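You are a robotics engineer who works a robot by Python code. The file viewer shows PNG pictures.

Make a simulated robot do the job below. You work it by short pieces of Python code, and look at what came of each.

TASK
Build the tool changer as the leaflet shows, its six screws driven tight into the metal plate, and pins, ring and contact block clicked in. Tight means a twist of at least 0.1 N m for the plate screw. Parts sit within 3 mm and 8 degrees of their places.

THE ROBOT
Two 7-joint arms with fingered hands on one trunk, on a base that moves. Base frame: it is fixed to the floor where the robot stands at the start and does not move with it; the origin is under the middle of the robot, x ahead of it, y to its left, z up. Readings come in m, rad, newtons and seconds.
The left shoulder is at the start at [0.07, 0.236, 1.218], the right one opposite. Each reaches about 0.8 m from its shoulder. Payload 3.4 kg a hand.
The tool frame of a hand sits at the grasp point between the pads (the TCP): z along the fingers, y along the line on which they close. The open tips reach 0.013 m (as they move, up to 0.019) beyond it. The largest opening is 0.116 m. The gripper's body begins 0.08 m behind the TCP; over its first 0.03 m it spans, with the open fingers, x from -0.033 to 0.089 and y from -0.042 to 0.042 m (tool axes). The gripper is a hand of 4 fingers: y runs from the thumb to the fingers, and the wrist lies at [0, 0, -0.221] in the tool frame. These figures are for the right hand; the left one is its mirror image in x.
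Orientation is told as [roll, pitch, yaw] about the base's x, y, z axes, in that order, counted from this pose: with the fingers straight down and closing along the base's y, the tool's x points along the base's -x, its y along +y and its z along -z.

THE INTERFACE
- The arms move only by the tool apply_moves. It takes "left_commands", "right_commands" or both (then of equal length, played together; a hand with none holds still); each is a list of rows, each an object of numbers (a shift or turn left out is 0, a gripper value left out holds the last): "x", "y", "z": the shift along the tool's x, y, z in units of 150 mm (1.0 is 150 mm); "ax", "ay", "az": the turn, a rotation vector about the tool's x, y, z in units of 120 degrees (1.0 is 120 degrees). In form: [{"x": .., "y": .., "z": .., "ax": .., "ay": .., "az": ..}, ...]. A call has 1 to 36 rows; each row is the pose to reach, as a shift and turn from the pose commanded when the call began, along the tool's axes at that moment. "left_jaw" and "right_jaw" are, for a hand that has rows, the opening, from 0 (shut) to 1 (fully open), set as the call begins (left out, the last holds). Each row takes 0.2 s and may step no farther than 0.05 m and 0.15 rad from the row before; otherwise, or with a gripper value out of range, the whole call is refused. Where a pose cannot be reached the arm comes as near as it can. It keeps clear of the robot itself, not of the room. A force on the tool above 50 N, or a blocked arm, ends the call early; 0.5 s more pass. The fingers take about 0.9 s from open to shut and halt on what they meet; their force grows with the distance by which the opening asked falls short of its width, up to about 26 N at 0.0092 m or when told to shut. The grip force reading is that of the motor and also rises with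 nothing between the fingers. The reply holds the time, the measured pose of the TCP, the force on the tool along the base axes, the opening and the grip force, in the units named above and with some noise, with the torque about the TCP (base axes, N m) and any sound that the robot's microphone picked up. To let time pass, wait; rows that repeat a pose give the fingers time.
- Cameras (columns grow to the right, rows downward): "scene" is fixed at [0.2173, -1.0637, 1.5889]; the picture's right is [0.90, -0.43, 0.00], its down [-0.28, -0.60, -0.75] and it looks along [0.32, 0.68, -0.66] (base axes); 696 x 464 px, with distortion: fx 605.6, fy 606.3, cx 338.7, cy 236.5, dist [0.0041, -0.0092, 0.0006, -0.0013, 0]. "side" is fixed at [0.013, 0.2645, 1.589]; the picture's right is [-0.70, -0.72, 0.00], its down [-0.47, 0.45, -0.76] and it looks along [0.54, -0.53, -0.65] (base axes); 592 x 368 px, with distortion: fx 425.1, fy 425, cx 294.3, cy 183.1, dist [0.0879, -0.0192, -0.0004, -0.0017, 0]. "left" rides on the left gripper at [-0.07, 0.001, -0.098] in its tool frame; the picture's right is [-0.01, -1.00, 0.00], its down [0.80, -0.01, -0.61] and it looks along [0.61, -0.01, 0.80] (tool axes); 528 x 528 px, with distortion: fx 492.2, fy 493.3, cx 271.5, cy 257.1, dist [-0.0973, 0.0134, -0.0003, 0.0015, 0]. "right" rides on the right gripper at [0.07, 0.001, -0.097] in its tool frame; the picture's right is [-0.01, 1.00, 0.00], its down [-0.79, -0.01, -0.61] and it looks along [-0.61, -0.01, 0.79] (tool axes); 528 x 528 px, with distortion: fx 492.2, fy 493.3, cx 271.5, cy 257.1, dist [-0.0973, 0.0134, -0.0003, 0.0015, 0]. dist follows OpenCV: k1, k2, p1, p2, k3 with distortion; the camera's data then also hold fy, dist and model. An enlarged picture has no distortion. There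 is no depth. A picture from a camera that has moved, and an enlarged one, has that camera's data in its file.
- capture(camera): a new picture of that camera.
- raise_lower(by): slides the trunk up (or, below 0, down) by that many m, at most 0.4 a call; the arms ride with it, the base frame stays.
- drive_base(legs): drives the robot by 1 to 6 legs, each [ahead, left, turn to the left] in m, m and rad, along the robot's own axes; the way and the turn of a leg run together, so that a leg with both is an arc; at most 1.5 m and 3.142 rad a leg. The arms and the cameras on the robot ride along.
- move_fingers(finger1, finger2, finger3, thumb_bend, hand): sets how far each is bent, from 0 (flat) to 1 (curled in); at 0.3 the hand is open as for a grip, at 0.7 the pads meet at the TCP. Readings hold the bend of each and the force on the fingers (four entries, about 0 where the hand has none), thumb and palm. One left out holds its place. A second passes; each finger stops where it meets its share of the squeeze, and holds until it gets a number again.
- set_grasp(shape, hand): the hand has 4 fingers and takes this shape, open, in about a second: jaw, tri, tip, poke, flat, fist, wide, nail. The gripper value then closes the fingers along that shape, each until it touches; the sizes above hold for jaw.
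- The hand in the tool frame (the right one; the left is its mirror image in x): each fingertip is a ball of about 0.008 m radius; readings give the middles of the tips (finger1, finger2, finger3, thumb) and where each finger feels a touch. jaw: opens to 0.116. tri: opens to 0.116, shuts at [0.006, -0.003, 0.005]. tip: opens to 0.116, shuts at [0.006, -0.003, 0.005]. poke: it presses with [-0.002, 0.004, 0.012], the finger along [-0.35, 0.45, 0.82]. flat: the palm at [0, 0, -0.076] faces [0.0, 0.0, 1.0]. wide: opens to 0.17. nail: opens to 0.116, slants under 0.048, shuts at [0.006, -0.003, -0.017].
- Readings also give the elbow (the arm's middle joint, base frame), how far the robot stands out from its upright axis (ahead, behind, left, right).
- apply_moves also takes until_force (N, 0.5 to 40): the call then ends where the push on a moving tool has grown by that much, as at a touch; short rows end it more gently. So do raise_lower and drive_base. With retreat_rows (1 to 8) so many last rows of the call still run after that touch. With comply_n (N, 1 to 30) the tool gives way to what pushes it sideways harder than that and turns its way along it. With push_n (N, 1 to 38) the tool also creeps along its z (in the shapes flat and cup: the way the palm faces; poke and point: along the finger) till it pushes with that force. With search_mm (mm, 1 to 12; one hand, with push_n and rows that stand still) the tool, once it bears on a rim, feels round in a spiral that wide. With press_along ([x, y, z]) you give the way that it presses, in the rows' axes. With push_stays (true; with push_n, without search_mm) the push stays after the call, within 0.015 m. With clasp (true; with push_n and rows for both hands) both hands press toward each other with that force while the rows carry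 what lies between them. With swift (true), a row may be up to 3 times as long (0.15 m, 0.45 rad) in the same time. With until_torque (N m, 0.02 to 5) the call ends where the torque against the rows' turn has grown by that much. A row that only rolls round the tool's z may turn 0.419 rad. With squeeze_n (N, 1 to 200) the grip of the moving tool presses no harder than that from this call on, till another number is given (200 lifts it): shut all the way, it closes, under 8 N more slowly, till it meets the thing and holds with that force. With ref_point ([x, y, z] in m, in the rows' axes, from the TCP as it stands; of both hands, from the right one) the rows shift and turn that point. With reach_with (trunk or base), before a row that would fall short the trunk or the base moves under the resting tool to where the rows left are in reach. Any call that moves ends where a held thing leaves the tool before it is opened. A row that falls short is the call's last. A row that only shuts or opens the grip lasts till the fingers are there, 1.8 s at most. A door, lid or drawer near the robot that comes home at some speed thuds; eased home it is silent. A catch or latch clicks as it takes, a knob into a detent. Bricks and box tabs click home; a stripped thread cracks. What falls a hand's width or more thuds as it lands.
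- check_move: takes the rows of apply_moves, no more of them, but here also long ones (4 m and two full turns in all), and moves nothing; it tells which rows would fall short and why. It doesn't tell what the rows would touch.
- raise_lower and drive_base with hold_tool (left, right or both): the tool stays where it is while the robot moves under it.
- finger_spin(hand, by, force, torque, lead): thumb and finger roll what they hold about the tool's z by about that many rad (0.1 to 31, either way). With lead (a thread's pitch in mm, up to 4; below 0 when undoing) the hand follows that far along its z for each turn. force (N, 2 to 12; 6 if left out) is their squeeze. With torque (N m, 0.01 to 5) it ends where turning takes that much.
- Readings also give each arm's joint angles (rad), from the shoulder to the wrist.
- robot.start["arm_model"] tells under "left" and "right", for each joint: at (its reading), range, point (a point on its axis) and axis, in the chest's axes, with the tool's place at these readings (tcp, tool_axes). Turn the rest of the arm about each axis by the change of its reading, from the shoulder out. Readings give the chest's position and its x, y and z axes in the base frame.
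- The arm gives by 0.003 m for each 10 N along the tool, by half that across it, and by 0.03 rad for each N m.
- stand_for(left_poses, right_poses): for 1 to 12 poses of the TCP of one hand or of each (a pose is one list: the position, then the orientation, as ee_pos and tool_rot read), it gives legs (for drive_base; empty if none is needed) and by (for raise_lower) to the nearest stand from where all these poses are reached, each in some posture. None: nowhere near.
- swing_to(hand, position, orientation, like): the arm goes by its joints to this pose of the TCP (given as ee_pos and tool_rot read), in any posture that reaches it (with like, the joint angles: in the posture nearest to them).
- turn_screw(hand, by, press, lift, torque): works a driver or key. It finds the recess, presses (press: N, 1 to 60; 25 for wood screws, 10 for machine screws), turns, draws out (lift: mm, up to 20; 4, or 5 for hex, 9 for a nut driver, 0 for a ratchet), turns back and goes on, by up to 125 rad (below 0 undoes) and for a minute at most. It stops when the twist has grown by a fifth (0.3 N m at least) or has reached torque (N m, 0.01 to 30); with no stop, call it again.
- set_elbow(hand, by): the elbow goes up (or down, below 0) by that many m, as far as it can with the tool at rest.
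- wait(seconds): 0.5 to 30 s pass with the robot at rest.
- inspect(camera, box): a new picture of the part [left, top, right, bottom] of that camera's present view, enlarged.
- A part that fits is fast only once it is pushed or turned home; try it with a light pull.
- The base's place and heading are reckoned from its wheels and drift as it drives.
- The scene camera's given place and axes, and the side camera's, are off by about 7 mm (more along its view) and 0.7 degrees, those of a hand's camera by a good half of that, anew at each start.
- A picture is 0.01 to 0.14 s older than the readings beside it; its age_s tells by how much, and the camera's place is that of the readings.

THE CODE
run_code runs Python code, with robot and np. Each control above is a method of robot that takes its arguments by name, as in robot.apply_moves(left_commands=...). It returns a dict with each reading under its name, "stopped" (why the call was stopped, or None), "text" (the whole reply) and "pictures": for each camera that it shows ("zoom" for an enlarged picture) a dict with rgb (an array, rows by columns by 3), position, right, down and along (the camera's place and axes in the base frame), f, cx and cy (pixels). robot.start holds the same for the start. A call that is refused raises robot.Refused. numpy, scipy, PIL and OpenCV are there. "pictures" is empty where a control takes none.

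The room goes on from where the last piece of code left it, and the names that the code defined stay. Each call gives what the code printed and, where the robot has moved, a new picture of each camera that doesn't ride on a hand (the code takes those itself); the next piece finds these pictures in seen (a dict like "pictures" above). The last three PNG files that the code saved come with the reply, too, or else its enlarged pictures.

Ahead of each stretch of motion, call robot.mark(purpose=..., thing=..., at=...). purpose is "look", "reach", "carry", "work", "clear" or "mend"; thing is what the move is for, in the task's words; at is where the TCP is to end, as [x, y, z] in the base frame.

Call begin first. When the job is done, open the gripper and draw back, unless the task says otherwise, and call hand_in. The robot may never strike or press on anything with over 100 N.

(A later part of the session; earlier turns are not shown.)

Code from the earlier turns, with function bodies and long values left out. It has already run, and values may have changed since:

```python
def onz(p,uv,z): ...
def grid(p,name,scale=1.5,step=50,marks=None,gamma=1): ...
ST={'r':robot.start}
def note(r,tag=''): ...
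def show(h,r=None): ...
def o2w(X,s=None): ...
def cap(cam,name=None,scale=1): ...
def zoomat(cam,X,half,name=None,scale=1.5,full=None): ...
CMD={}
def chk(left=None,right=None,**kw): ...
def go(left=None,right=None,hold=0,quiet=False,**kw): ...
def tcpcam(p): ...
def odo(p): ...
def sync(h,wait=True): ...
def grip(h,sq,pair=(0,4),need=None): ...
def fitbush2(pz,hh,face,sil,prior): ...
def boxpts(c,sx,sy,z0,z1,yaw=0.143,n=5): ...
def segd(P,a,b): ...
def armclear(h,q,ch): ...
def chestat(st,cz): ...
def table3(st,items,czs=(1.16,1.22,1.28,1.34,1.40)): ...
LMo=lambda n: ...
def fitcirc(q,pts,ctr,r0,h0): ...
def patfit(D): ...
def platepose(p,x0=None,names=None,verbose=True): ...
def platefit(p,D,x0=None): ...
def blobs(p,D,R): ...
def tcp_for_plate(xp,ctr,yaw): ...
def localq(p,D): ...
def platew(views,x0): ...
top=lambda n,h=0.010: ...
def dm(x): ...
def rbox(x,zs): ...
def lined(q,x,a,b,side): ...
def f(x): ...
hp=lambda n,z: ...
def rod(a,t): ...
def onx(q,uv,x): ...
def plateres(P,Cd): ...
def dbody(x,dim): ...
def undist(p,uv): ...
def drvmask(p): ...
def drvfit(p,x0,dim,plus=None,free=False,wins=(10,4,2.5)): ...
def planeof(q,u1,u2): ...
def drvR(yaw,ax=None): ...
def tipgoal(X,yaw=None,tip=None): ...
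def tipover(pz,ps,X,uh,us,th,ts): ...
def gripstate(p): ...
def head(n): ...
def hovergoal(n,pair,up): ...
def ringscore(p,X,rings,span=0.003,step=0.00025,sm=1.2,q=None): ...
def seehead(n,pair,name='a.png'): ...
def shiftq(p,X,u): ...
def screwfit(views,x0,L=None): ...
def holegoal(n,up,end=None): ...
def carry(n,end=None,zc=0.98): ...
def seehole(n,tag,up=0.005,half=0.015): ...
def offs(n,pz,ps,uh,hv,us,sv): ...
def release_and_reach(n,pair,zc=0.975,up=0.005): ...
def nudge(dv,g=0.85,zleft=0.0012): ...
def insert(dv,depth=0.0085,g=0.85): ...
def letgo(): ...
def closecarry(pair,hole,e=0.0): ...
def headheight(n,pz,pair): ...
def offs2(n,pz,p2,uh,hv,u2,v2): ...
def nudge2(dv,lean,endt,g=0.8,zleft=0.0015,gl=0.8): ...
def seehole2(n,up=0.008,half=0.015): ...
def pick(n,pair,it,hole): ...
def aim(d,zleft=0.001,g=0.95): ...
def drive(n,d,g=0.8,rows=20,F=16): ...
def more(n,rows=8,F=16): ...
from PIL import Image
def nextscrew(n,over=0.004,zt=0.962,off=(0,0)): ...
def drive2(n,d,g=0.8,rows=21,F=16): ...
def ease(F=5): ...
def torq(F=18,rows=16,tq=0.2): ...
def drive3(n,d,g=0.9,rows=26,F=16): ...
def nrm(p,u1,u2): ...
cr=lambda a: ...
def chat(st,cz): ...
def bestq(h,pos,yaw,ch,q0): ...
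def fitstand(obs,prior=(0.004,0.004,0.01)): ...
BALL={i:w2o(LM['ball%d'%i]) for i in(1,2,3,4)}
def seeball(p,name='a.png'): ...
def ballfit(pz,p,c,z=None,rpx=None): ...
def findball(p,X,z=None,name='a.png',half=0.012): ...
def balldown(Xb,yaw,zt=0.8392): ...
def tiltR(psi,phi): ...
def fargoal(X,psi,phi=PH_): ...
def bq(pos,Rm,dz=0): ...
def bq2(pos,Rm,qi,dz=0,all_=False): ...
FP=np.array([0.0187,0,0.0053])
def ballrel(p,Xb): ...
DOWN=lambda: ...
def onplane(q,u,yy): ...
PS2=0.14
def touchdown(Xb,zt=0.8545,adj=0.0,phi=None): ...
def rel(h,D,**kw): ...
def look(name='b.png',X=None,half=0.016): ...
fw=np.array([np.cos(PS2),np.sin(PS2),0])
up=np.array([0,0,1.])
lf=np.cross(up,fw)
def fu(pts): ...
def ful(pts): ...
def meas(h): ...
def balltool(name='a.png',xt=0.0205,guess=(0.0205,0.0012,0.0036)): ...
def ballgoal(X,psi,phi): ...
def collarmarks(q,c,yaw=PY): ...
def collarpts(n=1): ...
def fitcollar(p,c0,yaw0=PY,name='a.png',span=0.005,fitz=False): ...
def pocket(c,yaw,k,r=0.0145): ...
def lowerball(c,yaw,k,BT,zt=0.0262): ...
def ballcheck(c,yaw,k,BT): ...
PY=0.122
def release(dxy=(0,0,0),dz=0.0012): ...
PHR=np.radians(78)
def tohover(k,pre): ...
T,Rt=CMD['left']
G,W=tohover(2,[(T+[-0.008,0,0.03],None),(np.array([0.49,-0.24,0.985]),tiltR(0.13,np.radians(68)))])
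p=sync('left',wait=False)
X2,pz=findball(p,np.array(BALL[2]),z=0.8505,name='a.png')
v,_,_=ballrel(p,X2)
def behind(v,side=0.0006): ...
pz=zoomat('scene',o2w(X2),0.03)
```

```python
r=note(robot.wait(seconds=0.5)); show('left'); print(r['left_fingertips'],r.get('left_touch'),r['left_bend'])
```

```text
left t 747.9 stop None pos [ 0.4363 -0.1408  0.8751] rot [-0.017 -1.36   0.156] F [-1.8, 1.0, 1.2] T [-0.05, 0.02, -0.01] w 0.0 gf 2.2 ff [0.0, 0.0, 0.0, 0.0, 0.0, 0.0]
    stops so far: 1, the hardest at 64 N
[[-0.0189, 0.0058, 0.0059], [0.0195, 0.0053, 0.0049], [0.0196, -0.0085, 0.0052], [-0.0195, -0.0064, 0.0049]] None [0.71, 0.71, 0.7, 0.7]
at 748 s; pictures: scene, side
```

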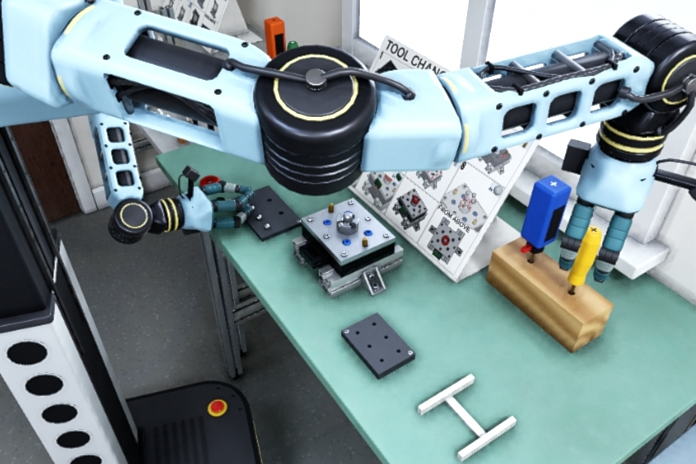

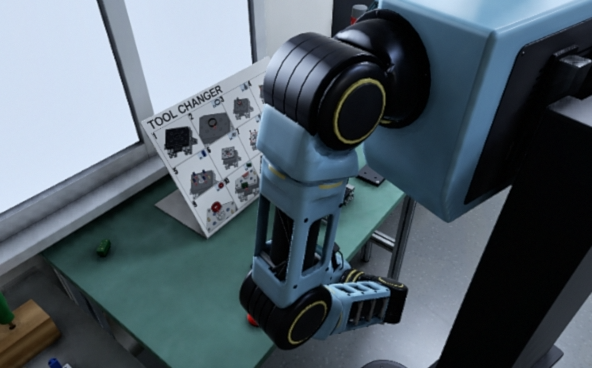

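```python
ARC=[(1.7,0.2),(3.2,2.2),(4.7,4.3),(6.2,5.7),(7.7,6.4),(9.2,6.9),(10.7,7.3),(12.4,7.5),(14.2,7.7),(15.7,7.8),(17.0,7.8)]
def roll(dx=0,dzz=0,side=0):
    T=np.array(ST['r']['left_ee_pos']); robot.mark(purpose='work',thing='ball',at=[float(a) for a in T+0.018*fw+0.0088*up])
    return rel('left',ful([(a+dx,b+dzz*min(1,i/2),side) for i,(a,b) in enumerate(ARC)]))
r=roll(side=0.3)
p1,pz1=look('b.png')
```

```text
left t 750.6 stop None pos [ 0.4533 -0.1387  0.8852] rot [-0.02  -1.362  0.159] F [-0.5, 0.3, 2.1] T [0.0, 0.03, 0.03] w 0.0 gf 2.7 ff [0.0, 0.1, 0.0, 0.0, 0.1, 0.0]
    left joints allow a turn about the tool's z of: [3.84, -2.269] | stops so far: 1, the hardest at 64 N
   tips [[0.0195, 0.0053, 0.0049], [0.0196, -0.0085, 0.0052]] touch None
pair at [ 0.4548 -0.1389  0.8628]
at 751 s; pictures: scene, side, b.png
```

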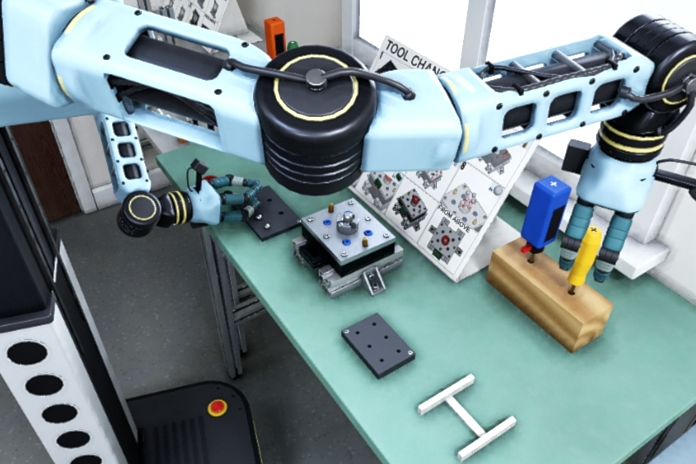

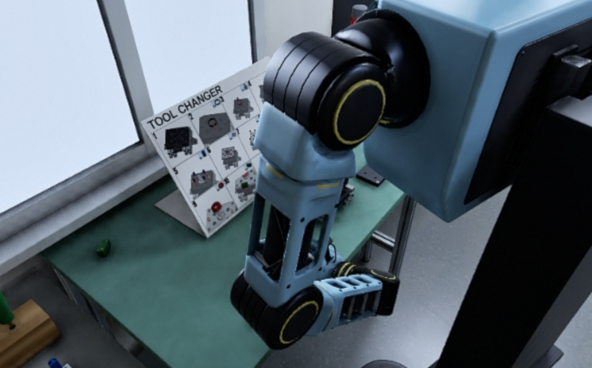

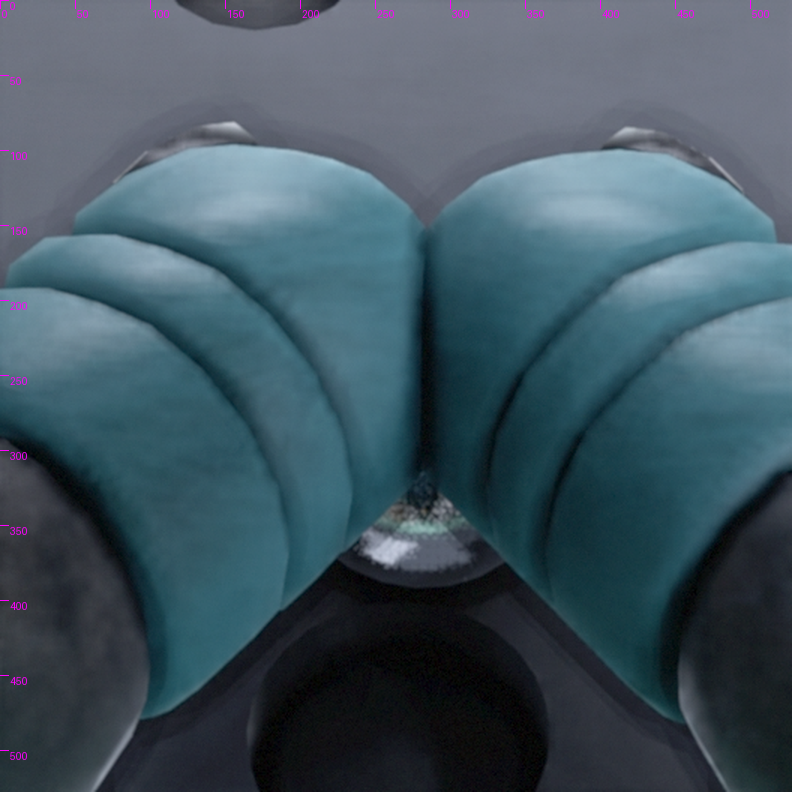

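```python
robot.mark(purpose='reach',thing='ball',at=[0.456,-0.1383,0.876])
r=rel('left',ful([(1.4,-0.2,0),(2.7,-0.4,0)]))
p1,pz1=look('a.png')
r=rel('left',ful([(0,-1.2,0),(0,-2.6,0),(0,-4,0),(0,-5,0)]),left_jaw=0,squeeze_n=1)
p1,pz1=look('b.png')
```

```text
left t 751.4 stop None pos [ 0.4561 -0.1389  0.885 ] rot [-0.024 -1.362  0.16 ] F [-0.4, 0.2, 4.1] T [0.03, 0.03, -0.02] w 0.0 gf 2.5 ff [0.1, 4.8, 3.6, 0.0, 0.0, 0.1]
    left joints allow a turn about the tool's z of: [3.84, -2.269] | stops so far: 1, the hardest at 64 N
   tips [[0.0195, 0.0053, 0.0049], [0.0191, -0.0071, 0.0052]] touch [None, [0.0234, 0.0009, 0.0061], [0.0231, -0.0033, 0.0058], None]
pair at [ 0.4573 -0.1382  0.8651]
left t 752.8 stop None pos [ 0.455  -0.1384  0.8813] rot [-0.026 -1.368  0.164] F [-2.2, 1.4, 18.7] T [0.03, -0.02, 0.02] w 0.0 gf 1.1 ff [0.0, 12.3, 6.9, 0.1, 0.0, 0.0]
    left joints allow a turn about the tool's z of: [4.014, -2.269] | stops so far: 1, the hardest at 64 N
   tips [[0.0195, 0.0053, 0.0049], [0.0194, -0.0081, 0.0046]] touch [None, [0.0221, 0.0021, 0.0069], [0.0216, -0.0048, 0.0069], None]
pair at [ 0.4556 -0.1384  0.8625]
at 753 s; pictures: scene, side, a.png, b.png
```

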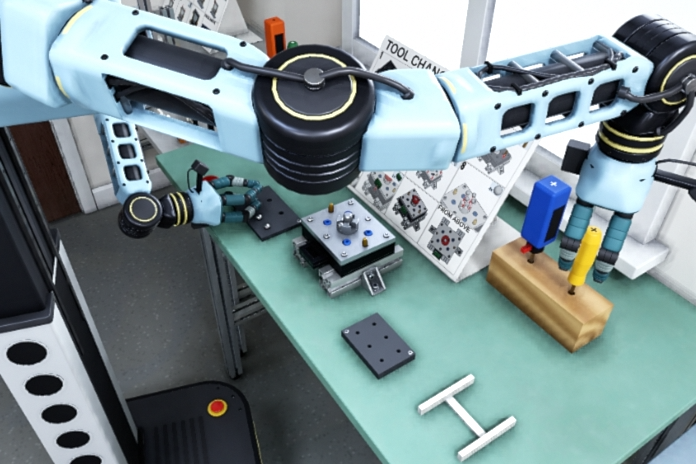

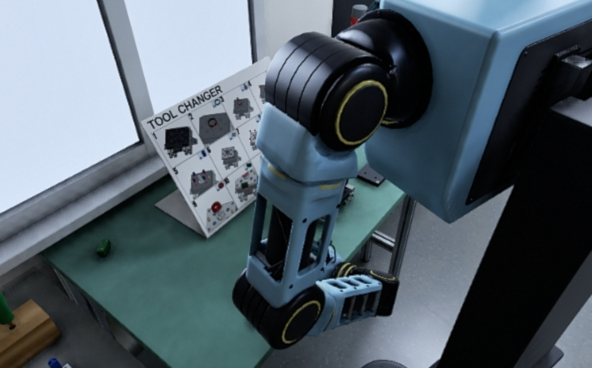

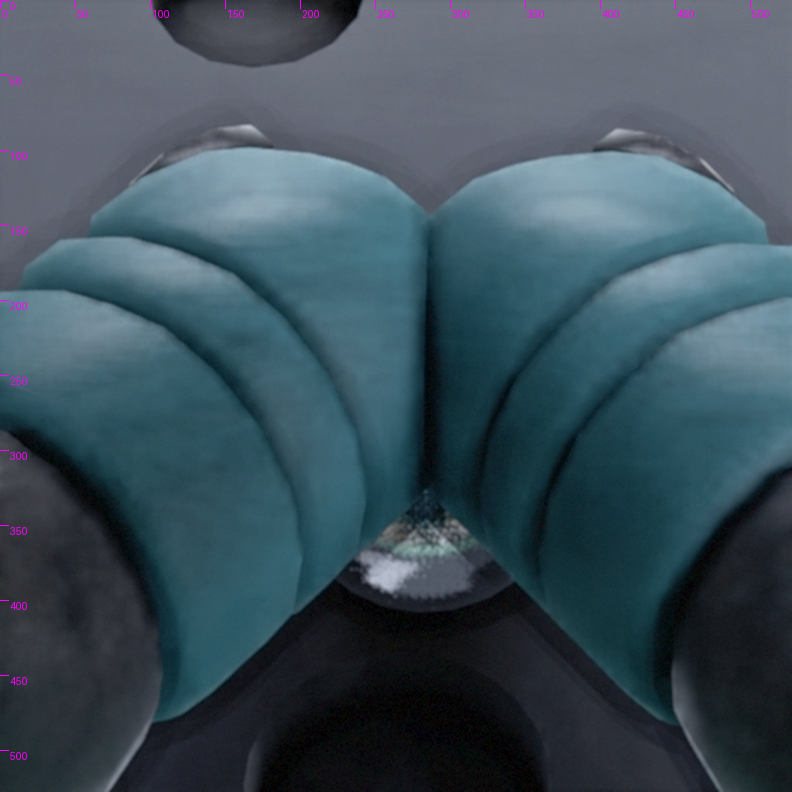

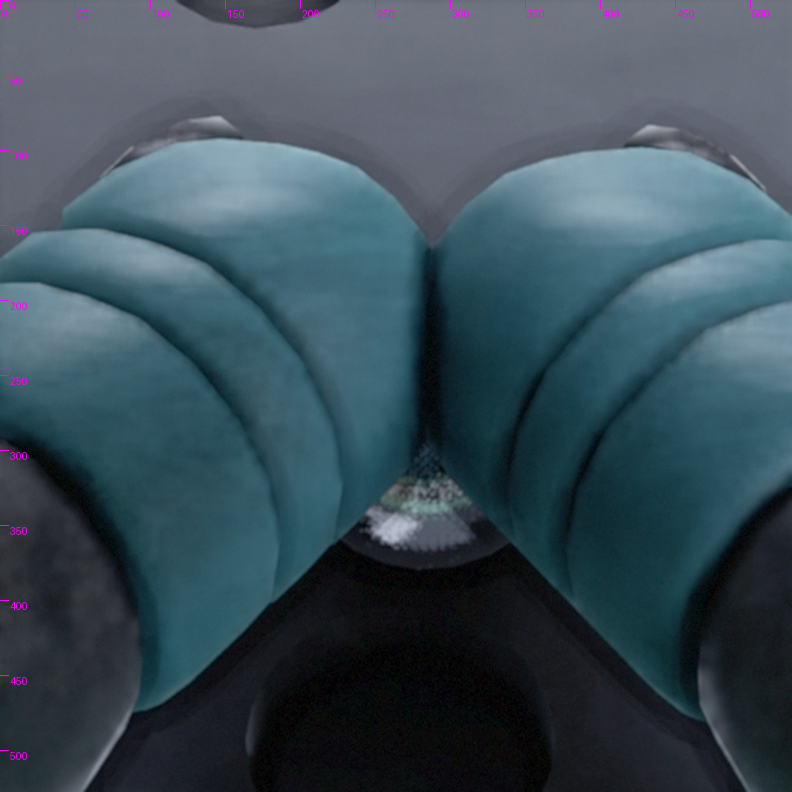

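```python
r=rel('left',ful([(1.2,0,0),(1.2,0,0),(1.2,-1.0,0),(1.2,-2.2,0)]),left_jaw=0.009/0.116,squeeze_n=3)
p1,pz1=look('b.png')
```

```text
left t 754.0 stop None pos [ 0.4568 -0.139   0.8766] rot [-0.023 -1.364  0.16 ] F [-1.6, 0.3, 0.5] T [-0.04, 0.01, 0.0] w 0.009 gf 0.1 ff [0.0, 0.1, 0.9, 0.1, 0.0, 0.0]
    left joints allow a turn about the tool's z of: [4.014, -2.269] | stops so far: 1, the hardest at 64 N
   tips [[0.0186, 0.0135, 0.0039], [0.0192, -0.012, 0.0041]] touch [None, None, [0.0226, -0.0291, -0.007], None]
pair at [ 0.4582 -0.1375  0.8554]
at 755 s; pictures: scene, side, b.png
```

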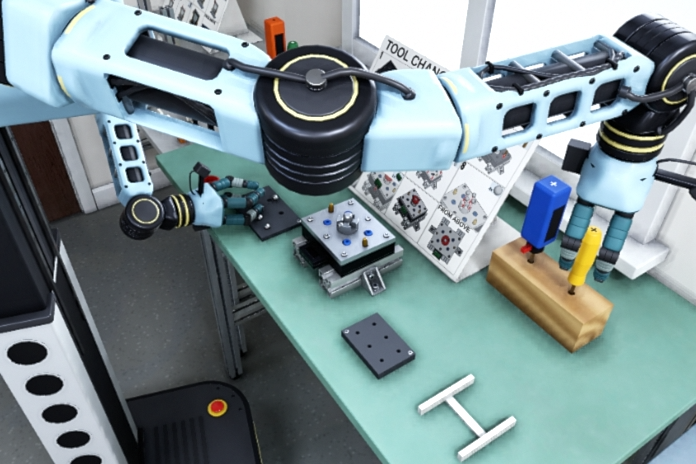

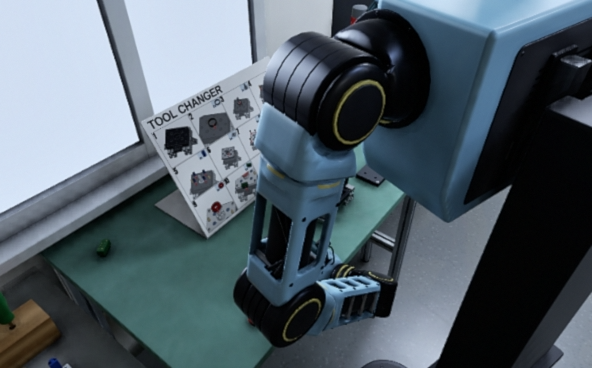

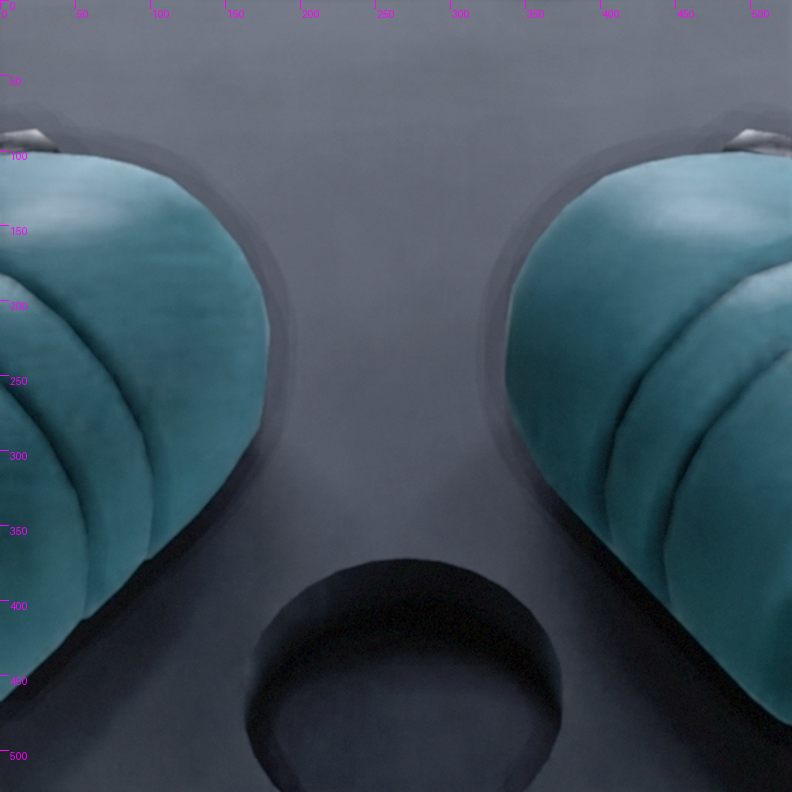

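```python
p=cap('left'); Image.fromarray(p['rgb']).resize((1056,1056)).save('a.png')
pz=zoomat('scene',o2w(np.array([0.56,-0.14,0.85])),0.17); grid(pz,'b.png',gamma=0.8)
pz=zoomat('side',o2w(np.array([0.6,-0.08,0.85])),0.2); grid(pz,'c.png',gamma=0.7)
```

```text
at 755 s; pictures: a.png, b.png, c.png
```

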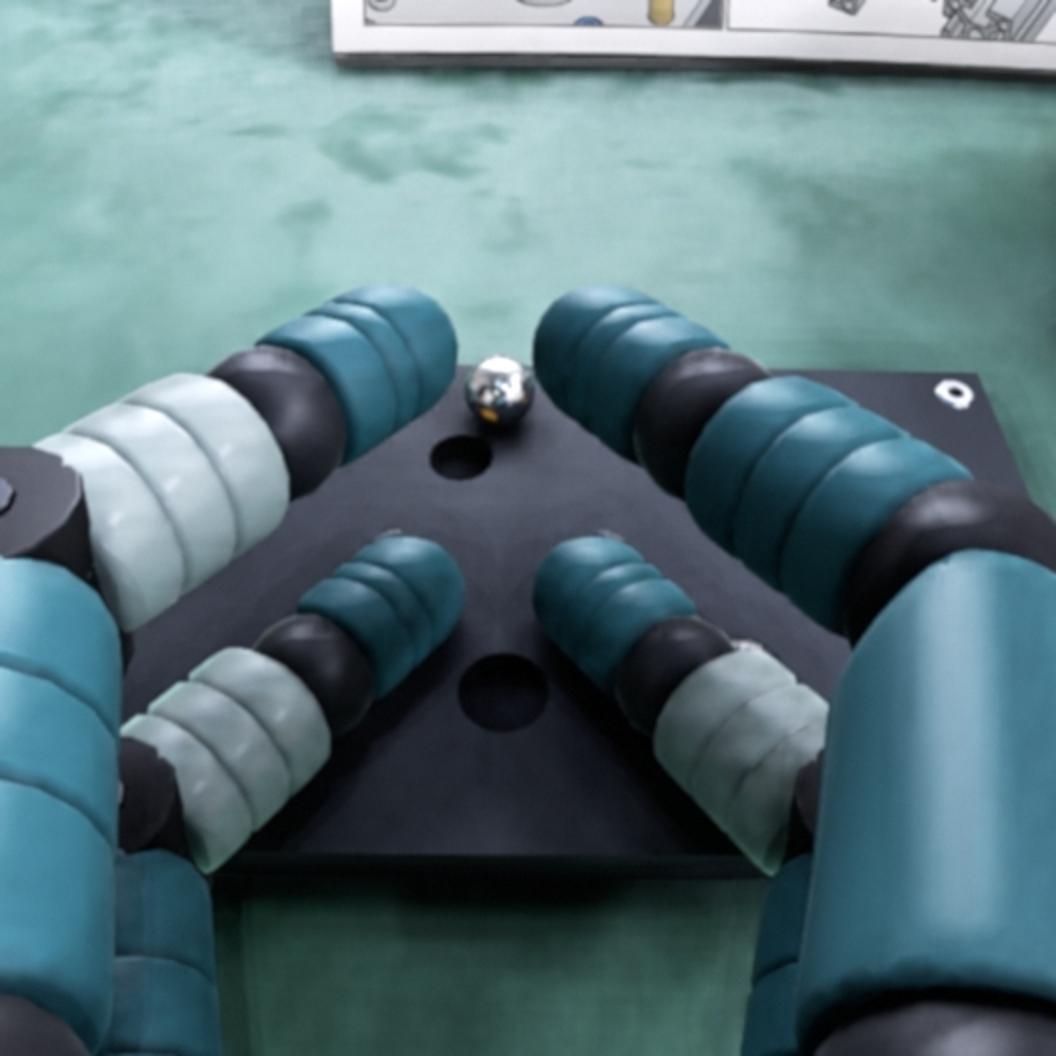

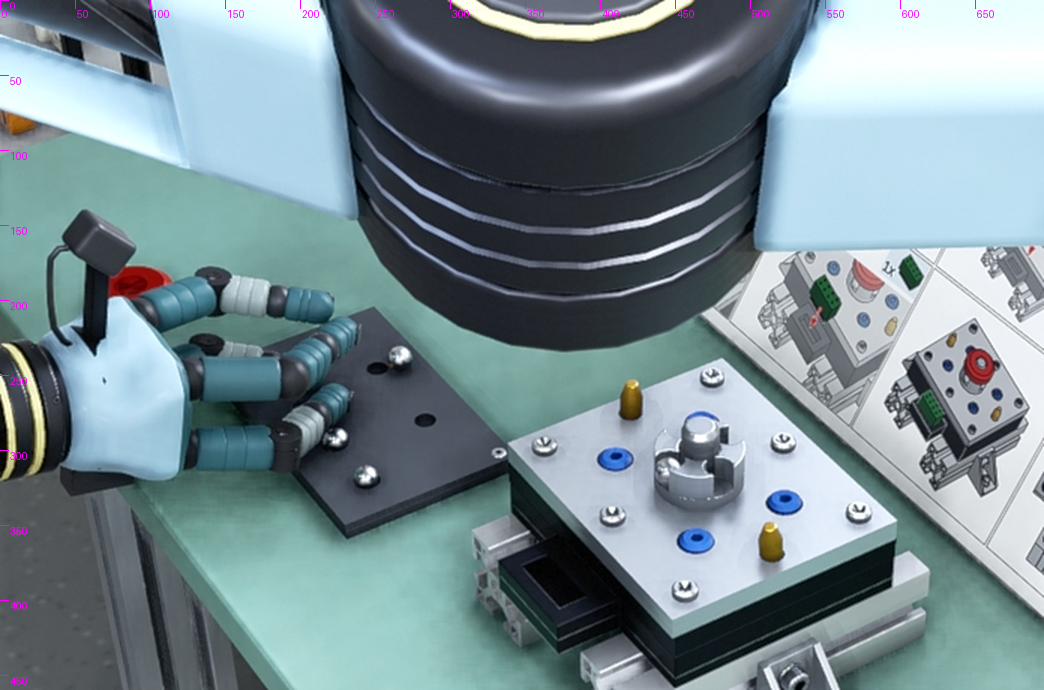

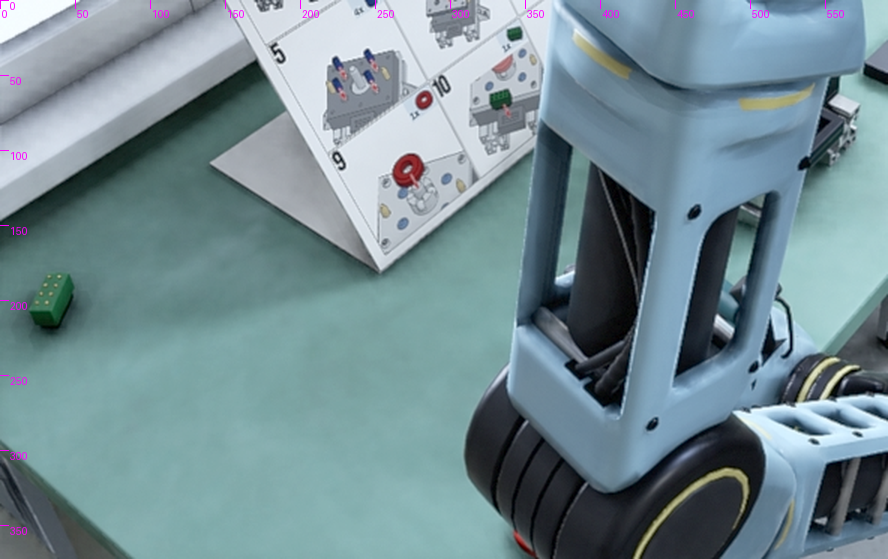

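```python
X0=onz(odo(p),np.array([501,389])/2.0,0.854); print(X0)
X2,pz=findball(p,X0,z=0.854,name='a.png')
CMD['left']=tcpcam(p); T,Rt=CMD['left']
G,Rm=fargoal(X2+[0,0,0.016],PS2,np.radians(68))
W=[(T+[0.002,0,0.022],None),(G+[-0.015,-0.002,0.008],Rm),(G,Rm)]
chk(left=W,v=0.02,w=0.08)
robot.mark(purpose='mend',thing='ball',at=[float(v) for v in G])
r=go(left=W,v=0.02,w=0.08,left_jaw=0.02/0.116)
p=sync('left',wait=False); X2,pz=findball(p,X2,z=0.854,name='b.png',half=0.016); v,_,_=ballrel(p,X2); print(ST['r']['left_fingertips'])
```

```text
[ 0.5    -0.1306  0.854 ]
ball [ 0.4996 -0.1305  0.854 ] in tool [11.3  1.3 46.9]
7 rows: every row is in reach
left fingertips at the last pose, as now bent (base frame): [[0.513, -0.117, 0.907], [0.498, -0.118, 0.872], [0.503, -0.143, 0.871], [0.517, -0.141, 0.907]]
left t 756.5 stop None pos [ 0.5028 -0.1287  0.8917] rot [ 0.016 -1.192  0.125] F [0.2, 0.3, -0.4] T [0.01, -0.01, 0.06] w 0.0197 gf 0.0 ff [0.0, 0.0, 0.1, 0.1, 0.1, 0.0]
    left joints allow a turn about the tool's z of: [3.84, -2.618] | stops so far: 1, the hardest at 64 N
    err mm [1.2 1.5 2.4] mrad [ 6.6 -4.3 -0.1] q [0.01, 0.503, -1.372, 1.58, 2.059, 1.461, 0.469] elb [0.2776, 0.0989, 1.1373] chest z 1.3926
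left TCPcam [ 0.503  -0.1293  0.8895] [ 0.0131 -1.1887  0.1245] reading [ 0.5028 -0.1287  0.8917] F [0.2, 0.3, -0.4]
ball [ 0.4995 -0.1315  0.854 ] in tool [34.3 -2.   9.8]
ball from the pair: ahead -1.68 left -1.88 up -16.18
[[-0.019, 0.0186, 0.0051], [0.0188, 0.0173, 0.0053], [0.019, -0.0177, 0.0053], [-0.0183, -0.0185, 0.0049]]
at 756 s; pictures: scene, side, a.png, b.png
```

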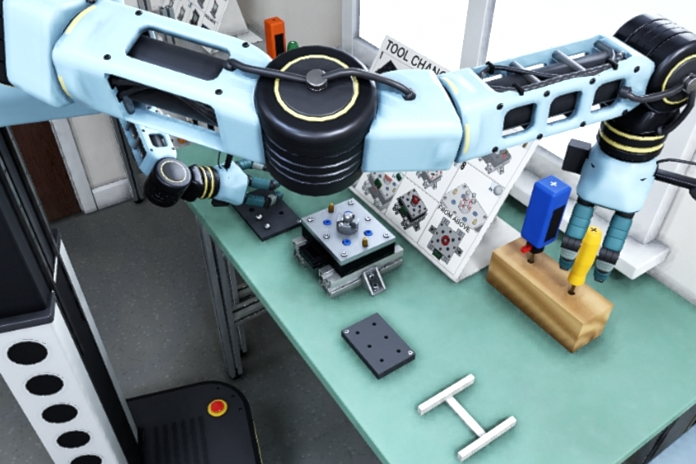

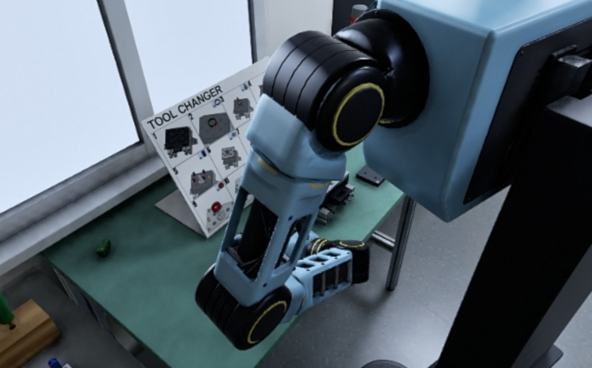

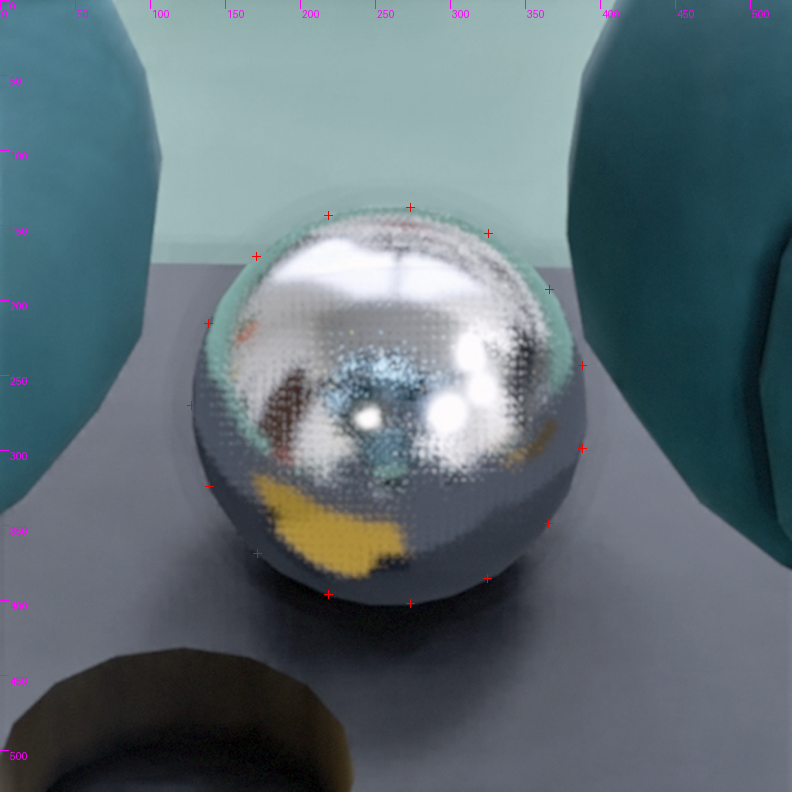

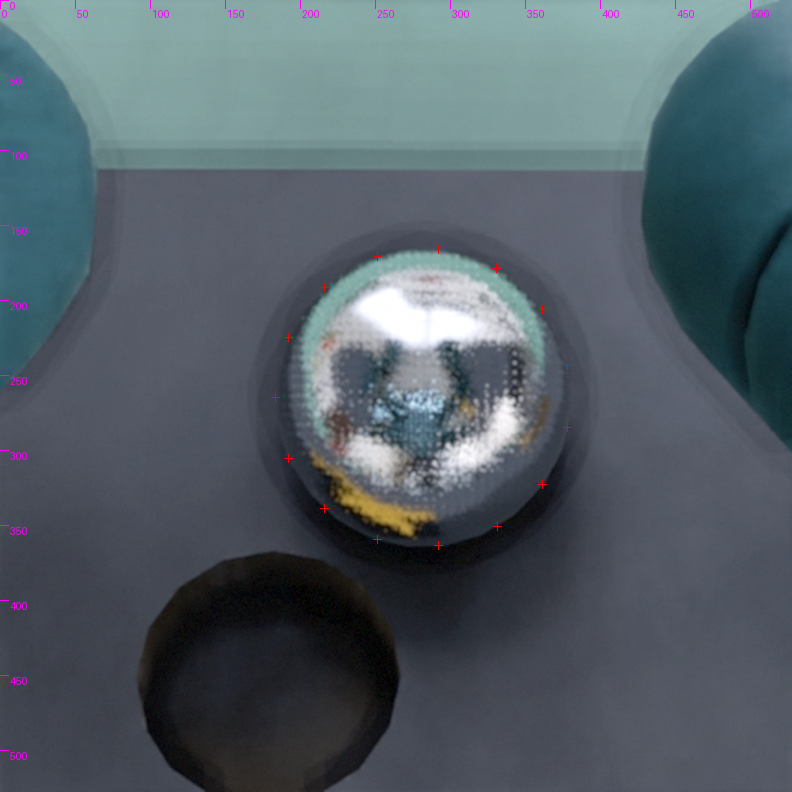

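```python
def straddle(v,a0=-0.0007):
    T,Rt=CMD['left']; d=v-a0*fw; dz=-(v[2]+0.002); d[2]=0
    robot.mark(purpose='reach',thing='ball',at=[float(a) for a in T+d-[0,0,dz]])
    return rel('left',[d*0.7-up*dz*0.25,d-up*dz*0.55,d-up*(dz-0.002),d-up*(dz),d-up*(dz+0.0015),d-up*(dz+0.003)],until_force=1.5)
r=straddle(v)
p=cap('left'); T,Rt=tcpcam(p); P=T+Rt@FP; X2b,pz=findball(p,X2,z=P[2]-0.0015,name='b.png',half=0.02); v,_,_=ballrel(p,X2b)
```

```text
left t 758.3 stop stopped in row 6 (left hand): the force on the tool changed by as much as was asked; the commanded pose now lies on the row's line, as far along as the tool got pos [ 0.5017 -0.1338  0.8749] rot [ 0.008 -1.191  0.129] F [-0.5, -0.4, 2.2] T [-0.03, 0.0, -0.03] w 0.0197 gf 0.1 ff [0.0, 0.0, 1.9, 0.0, 0.0, 0.1]
    left joints allow a turn about the tool's z of: [3.84, -2.443] | stops so far: 1, the hardest at 64 N | stopped in row 6 (left hand): the force on the tool changed by as much as was asked; the commanded pose now lies on the row's line, as far along as the tool got
   tips [[0.0188, 0.0173, 0.0053], [0.019, -0.0177, 0.0053]] touch [None, None, [0.0231, -0.0188, 0.0134], None]
ball [ 0.4999 -0.1308  0.8541] in tool [20.1  1.8  5.8]
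ball from the pair: ahead -0.05 left 1.83 up -1.50
at 758 s; pictures: scene, side, b.png
```

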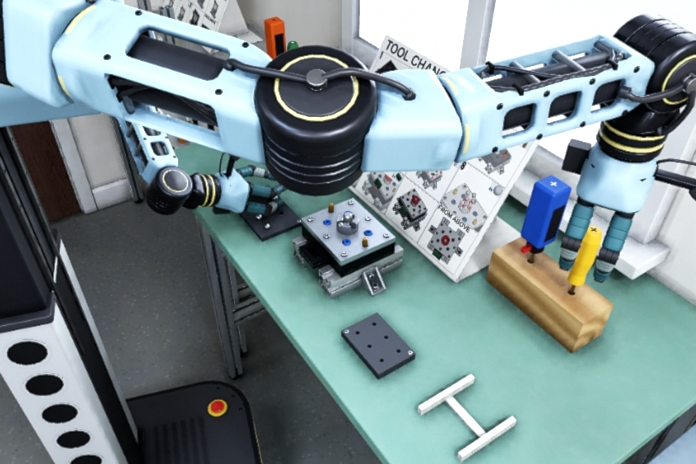

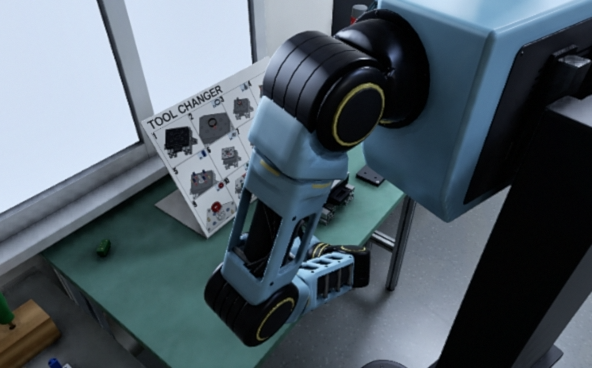

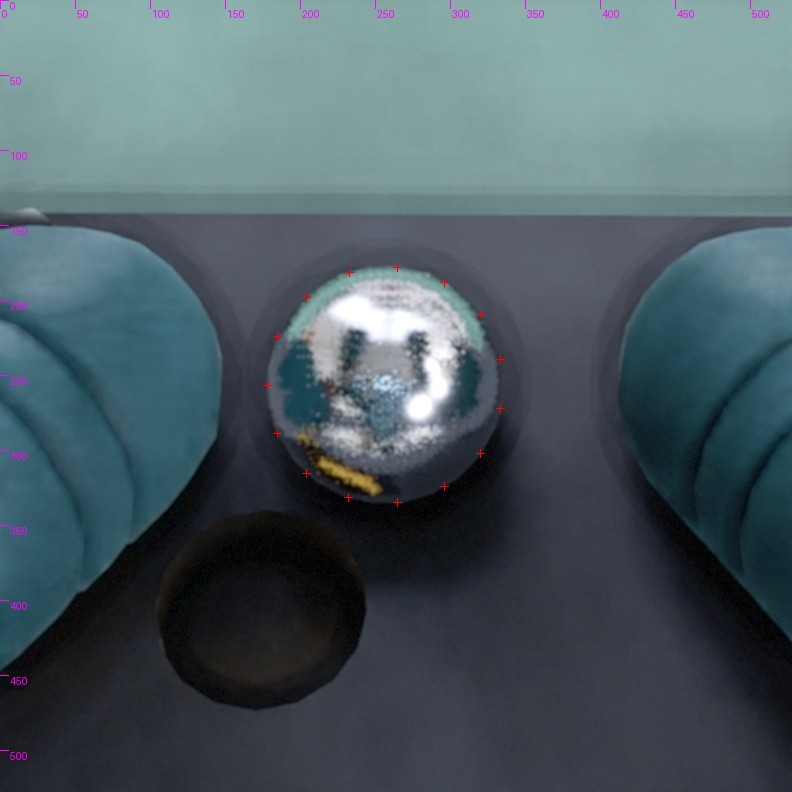

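```python
r=rel('left',ful([(0.3,0.3,1.2),(0.4,0.3,1.6),(0.4,0.3,1.6)]),left_jaw=0,squeeze_n=2)
p1,pz1=look('a.png')
```

```text
left t 759.5 stop None pos [ 0.5025 -0.1301  0.8762] rot [ 0.013 -1.19   0.125] F [-0.2, -0.3, 0.4] T [-0.03, 0.04, 0.01] w 0.0007 gf 2.5 ff [0.0, 2.3, 2.8, 0.1, 0.1, 0.0]
    left joints allow a turn about the tool's z of: [4.014, -2.443] | stops so far: 1, the hardest at 64 N
   tips [[0.0195, 0.0128, 0.0054], [0.0188, -0.0117, 0.0048]] touch [None, [0.019, 0.0056, 0.0052], [0.0204, -0.0063, 0.0074], None]
pair at [ 0.5002 -0.1319  0.8558]
at 760 s; pictures: scene, side, a.png
```

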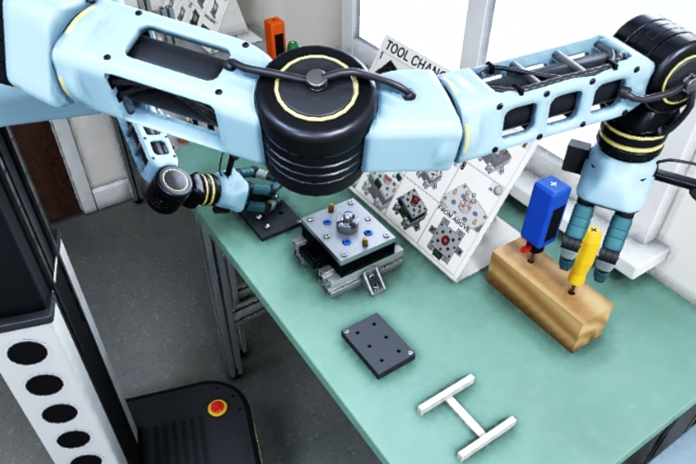

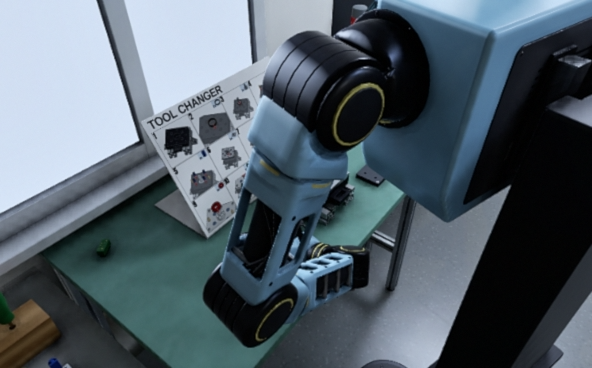

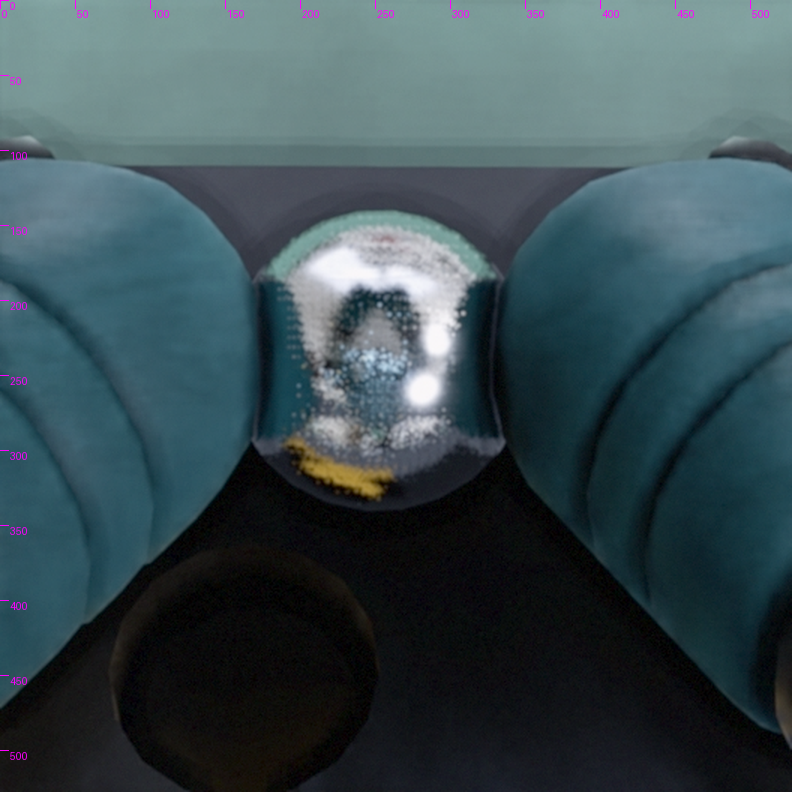

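```python
BT,p=balltool('c.png',xt=0.020,guess=(0.020,0.0007,0.006)); CMD['left']=tcpcam(p); T,Rt=CMD['left']
cF=np.array([0.5567,-0.3436,0.917])
G,Rm=ballgoal(pocket(cF,PY,'B',0.015)+[0,0,0.042],0.12,55)
W=[(T+[0,0,0.05],None),(np.r_[T[:2]*0.6+G[:2]*0.4,0.99],tiltR(0.12,np.radians(62))),(G+[0,0.01,0.02],Rm),(G,Rm)]
chk(left=W,v=0.028,w=0.08)
robot.mark(purpose='carry',thing='ball',at=[float(v) for v in G])
r=go(left=W,v=0.028,w=0.08)
p=sync('left',wait=False); T,Rt=CMD['left']; print('ball',T+Rt@BT)
c2,y2=fitcollar(p,cF,name='a.png',fitz=True); b2,_=balltool('b.png',xt=0.020,guess=BT)
```

```text
ball [ 0.5004 -0.1312  0.8543] in tool [20.   0.7  6.1]
ball in tool [20.    0.68  6.16]
13 rows: every row is in reach
left fingertips at the last pose, as now bent (base frame): [[0.594, -0.331, 0.994], [0.571, -0.328, 0.962], [0.574, -0.353, 0.963], [0.595, -0.345, 0.994]]
left t 762.7 stop None pos [ 0.5802 -0.3408  0.9815] rot [ 0.002 -0.96   0.127] F [-0.4, 0.1, -0.4] T [0.03, -0.02, 0.02] w 0.0001 gf 2.2 ff [0.0, 3.2, 3.3, 0.0, 0.1, 0.0]
    left joints allow a turn about the tool's z of: [3.142, -0.524] | stops so far: 1, the hardest at 64 N
    err mm [2.2 0.9 2.6] mrad [1.1 0.1 8.6] q [0.265, -0.079, -1.19, 1.408, 2.4, 1.497, -0.061] elb [0.3256, -0.0654, 1.1359] chest z 1.3926
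left TCPcam [ 0.5788 -0.3387  0.98  ] [-0.0006 -0.9565  0.1273] reading [ 0.5802 -0.3408  0.9815] F [-0.4, 0.1, -0.4]
ball [ 0.5723 -0.3389  0.9601]
collar [ 0.557 -0.341  0.917] shift mm [ 0.3   2.57 -0.02] yaw 0.123 score 7.89
ball [ 0.5724 -0.3387  0.9601] in tool [19.9  0.8  6.2]
ball in tool [20.    0.84  6.32]
at 763 s; pictures: scene, side, c.png, a.png, b.png
```

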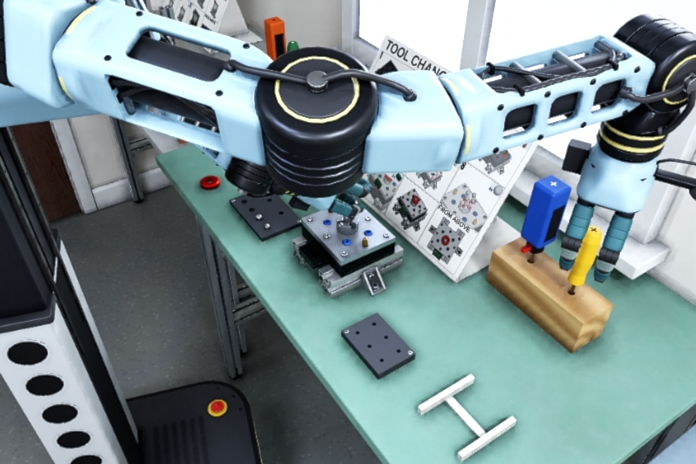

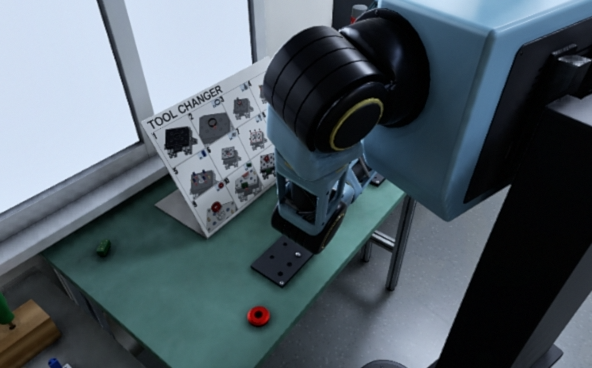

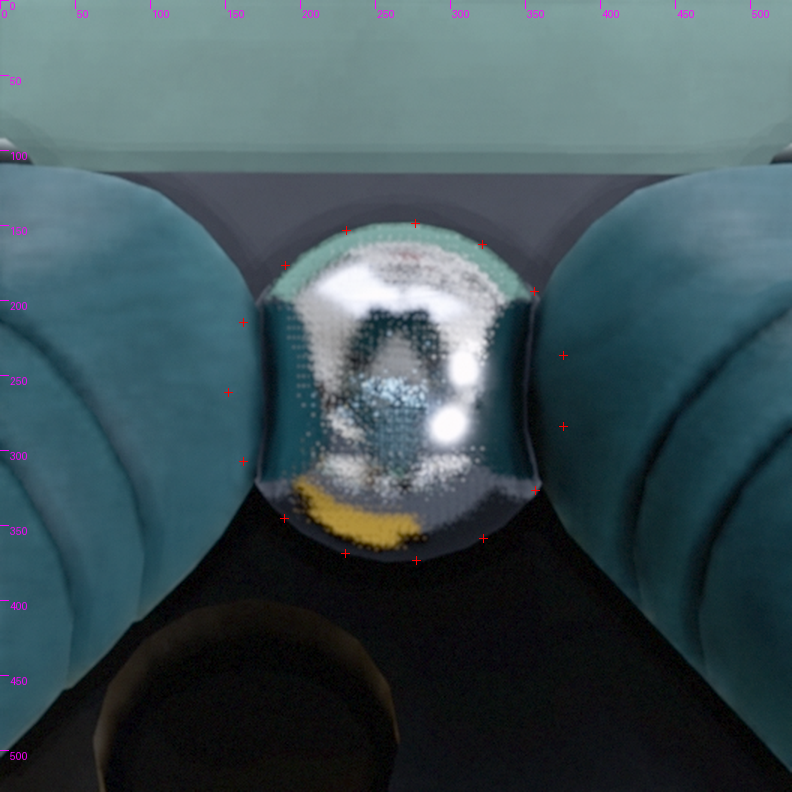

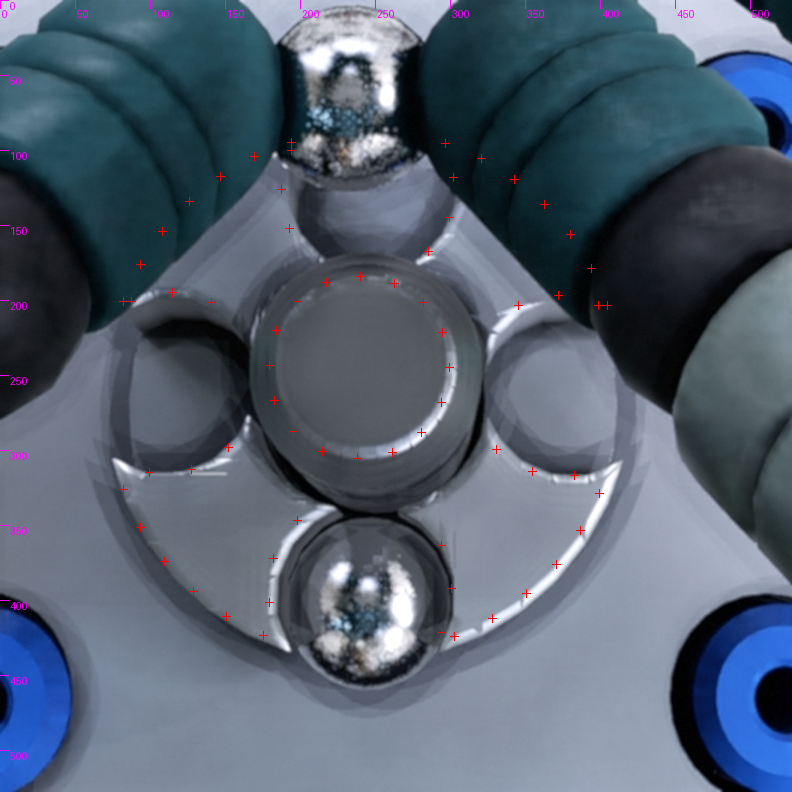

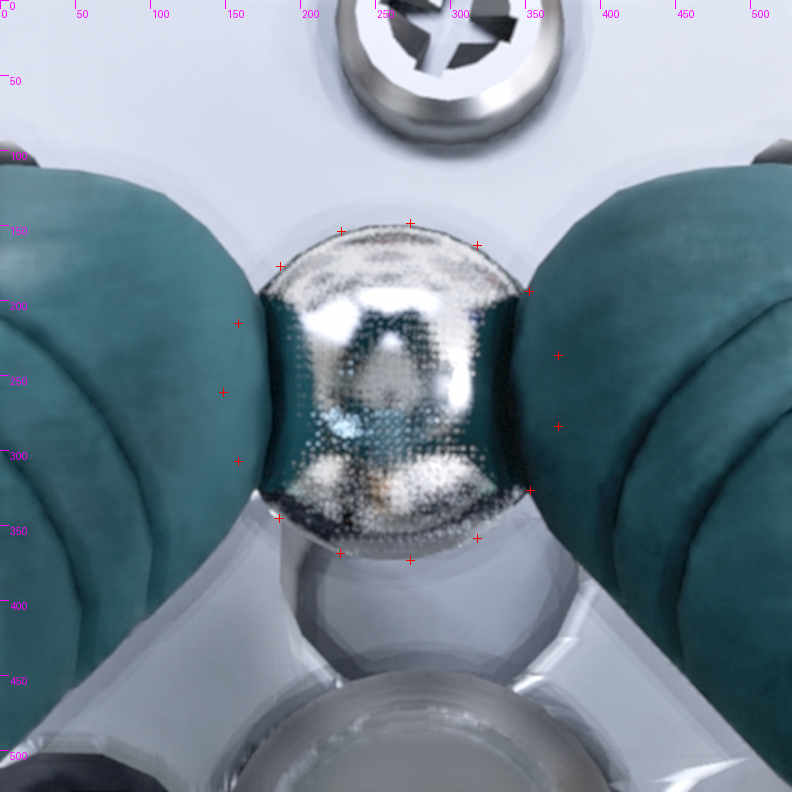

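```python
BT=np.array([0.0212,0.0008,0.0076])
lowerball(c2,y2,'B',BT,zt=0.0235); c3,v=ballcheck(c2,y2,'B',BT)
b2,_=balltool('b.png',xt=0.0212,guess=BT)
```

```text
move [ -1.2  -0.6 -17.8]
left t 764.5 stop None pos [ 0.5782 -0.3424  0.9619] rot [ 0.003 -0.957  0.126] F [0.7, -0.4, -1.0] T [-0.04, 0.0, -0.03] w 0.0001 gf 2.0 ff [0.0, 1.1, 0.8, 0.1, 0.0, 0.0]
    left joints allow a turn about the tool's z of: [3.142, -0.349] | stops so far: 1, the hardest at 64 N
[None, [0.022, 0.0048, 0.0003], [0.0214, -0.002, -0.0006], None]
collar [ 0.558  -0.3415  0.917 ] shift mm [ 0.99 -0.43  0.  ] yaw 0.13 score 6.57
ball from pocket: outward 1.03 sideways(ccw) -0.60 height 22.3
ball [ 0.5709 -0.3422  0.9393] in tool [22.7 -0.9  5.4]
ball in tool [21.2  -0.91  3.74]
at 764 s; pictures: scene, side, a.png, b.png
```

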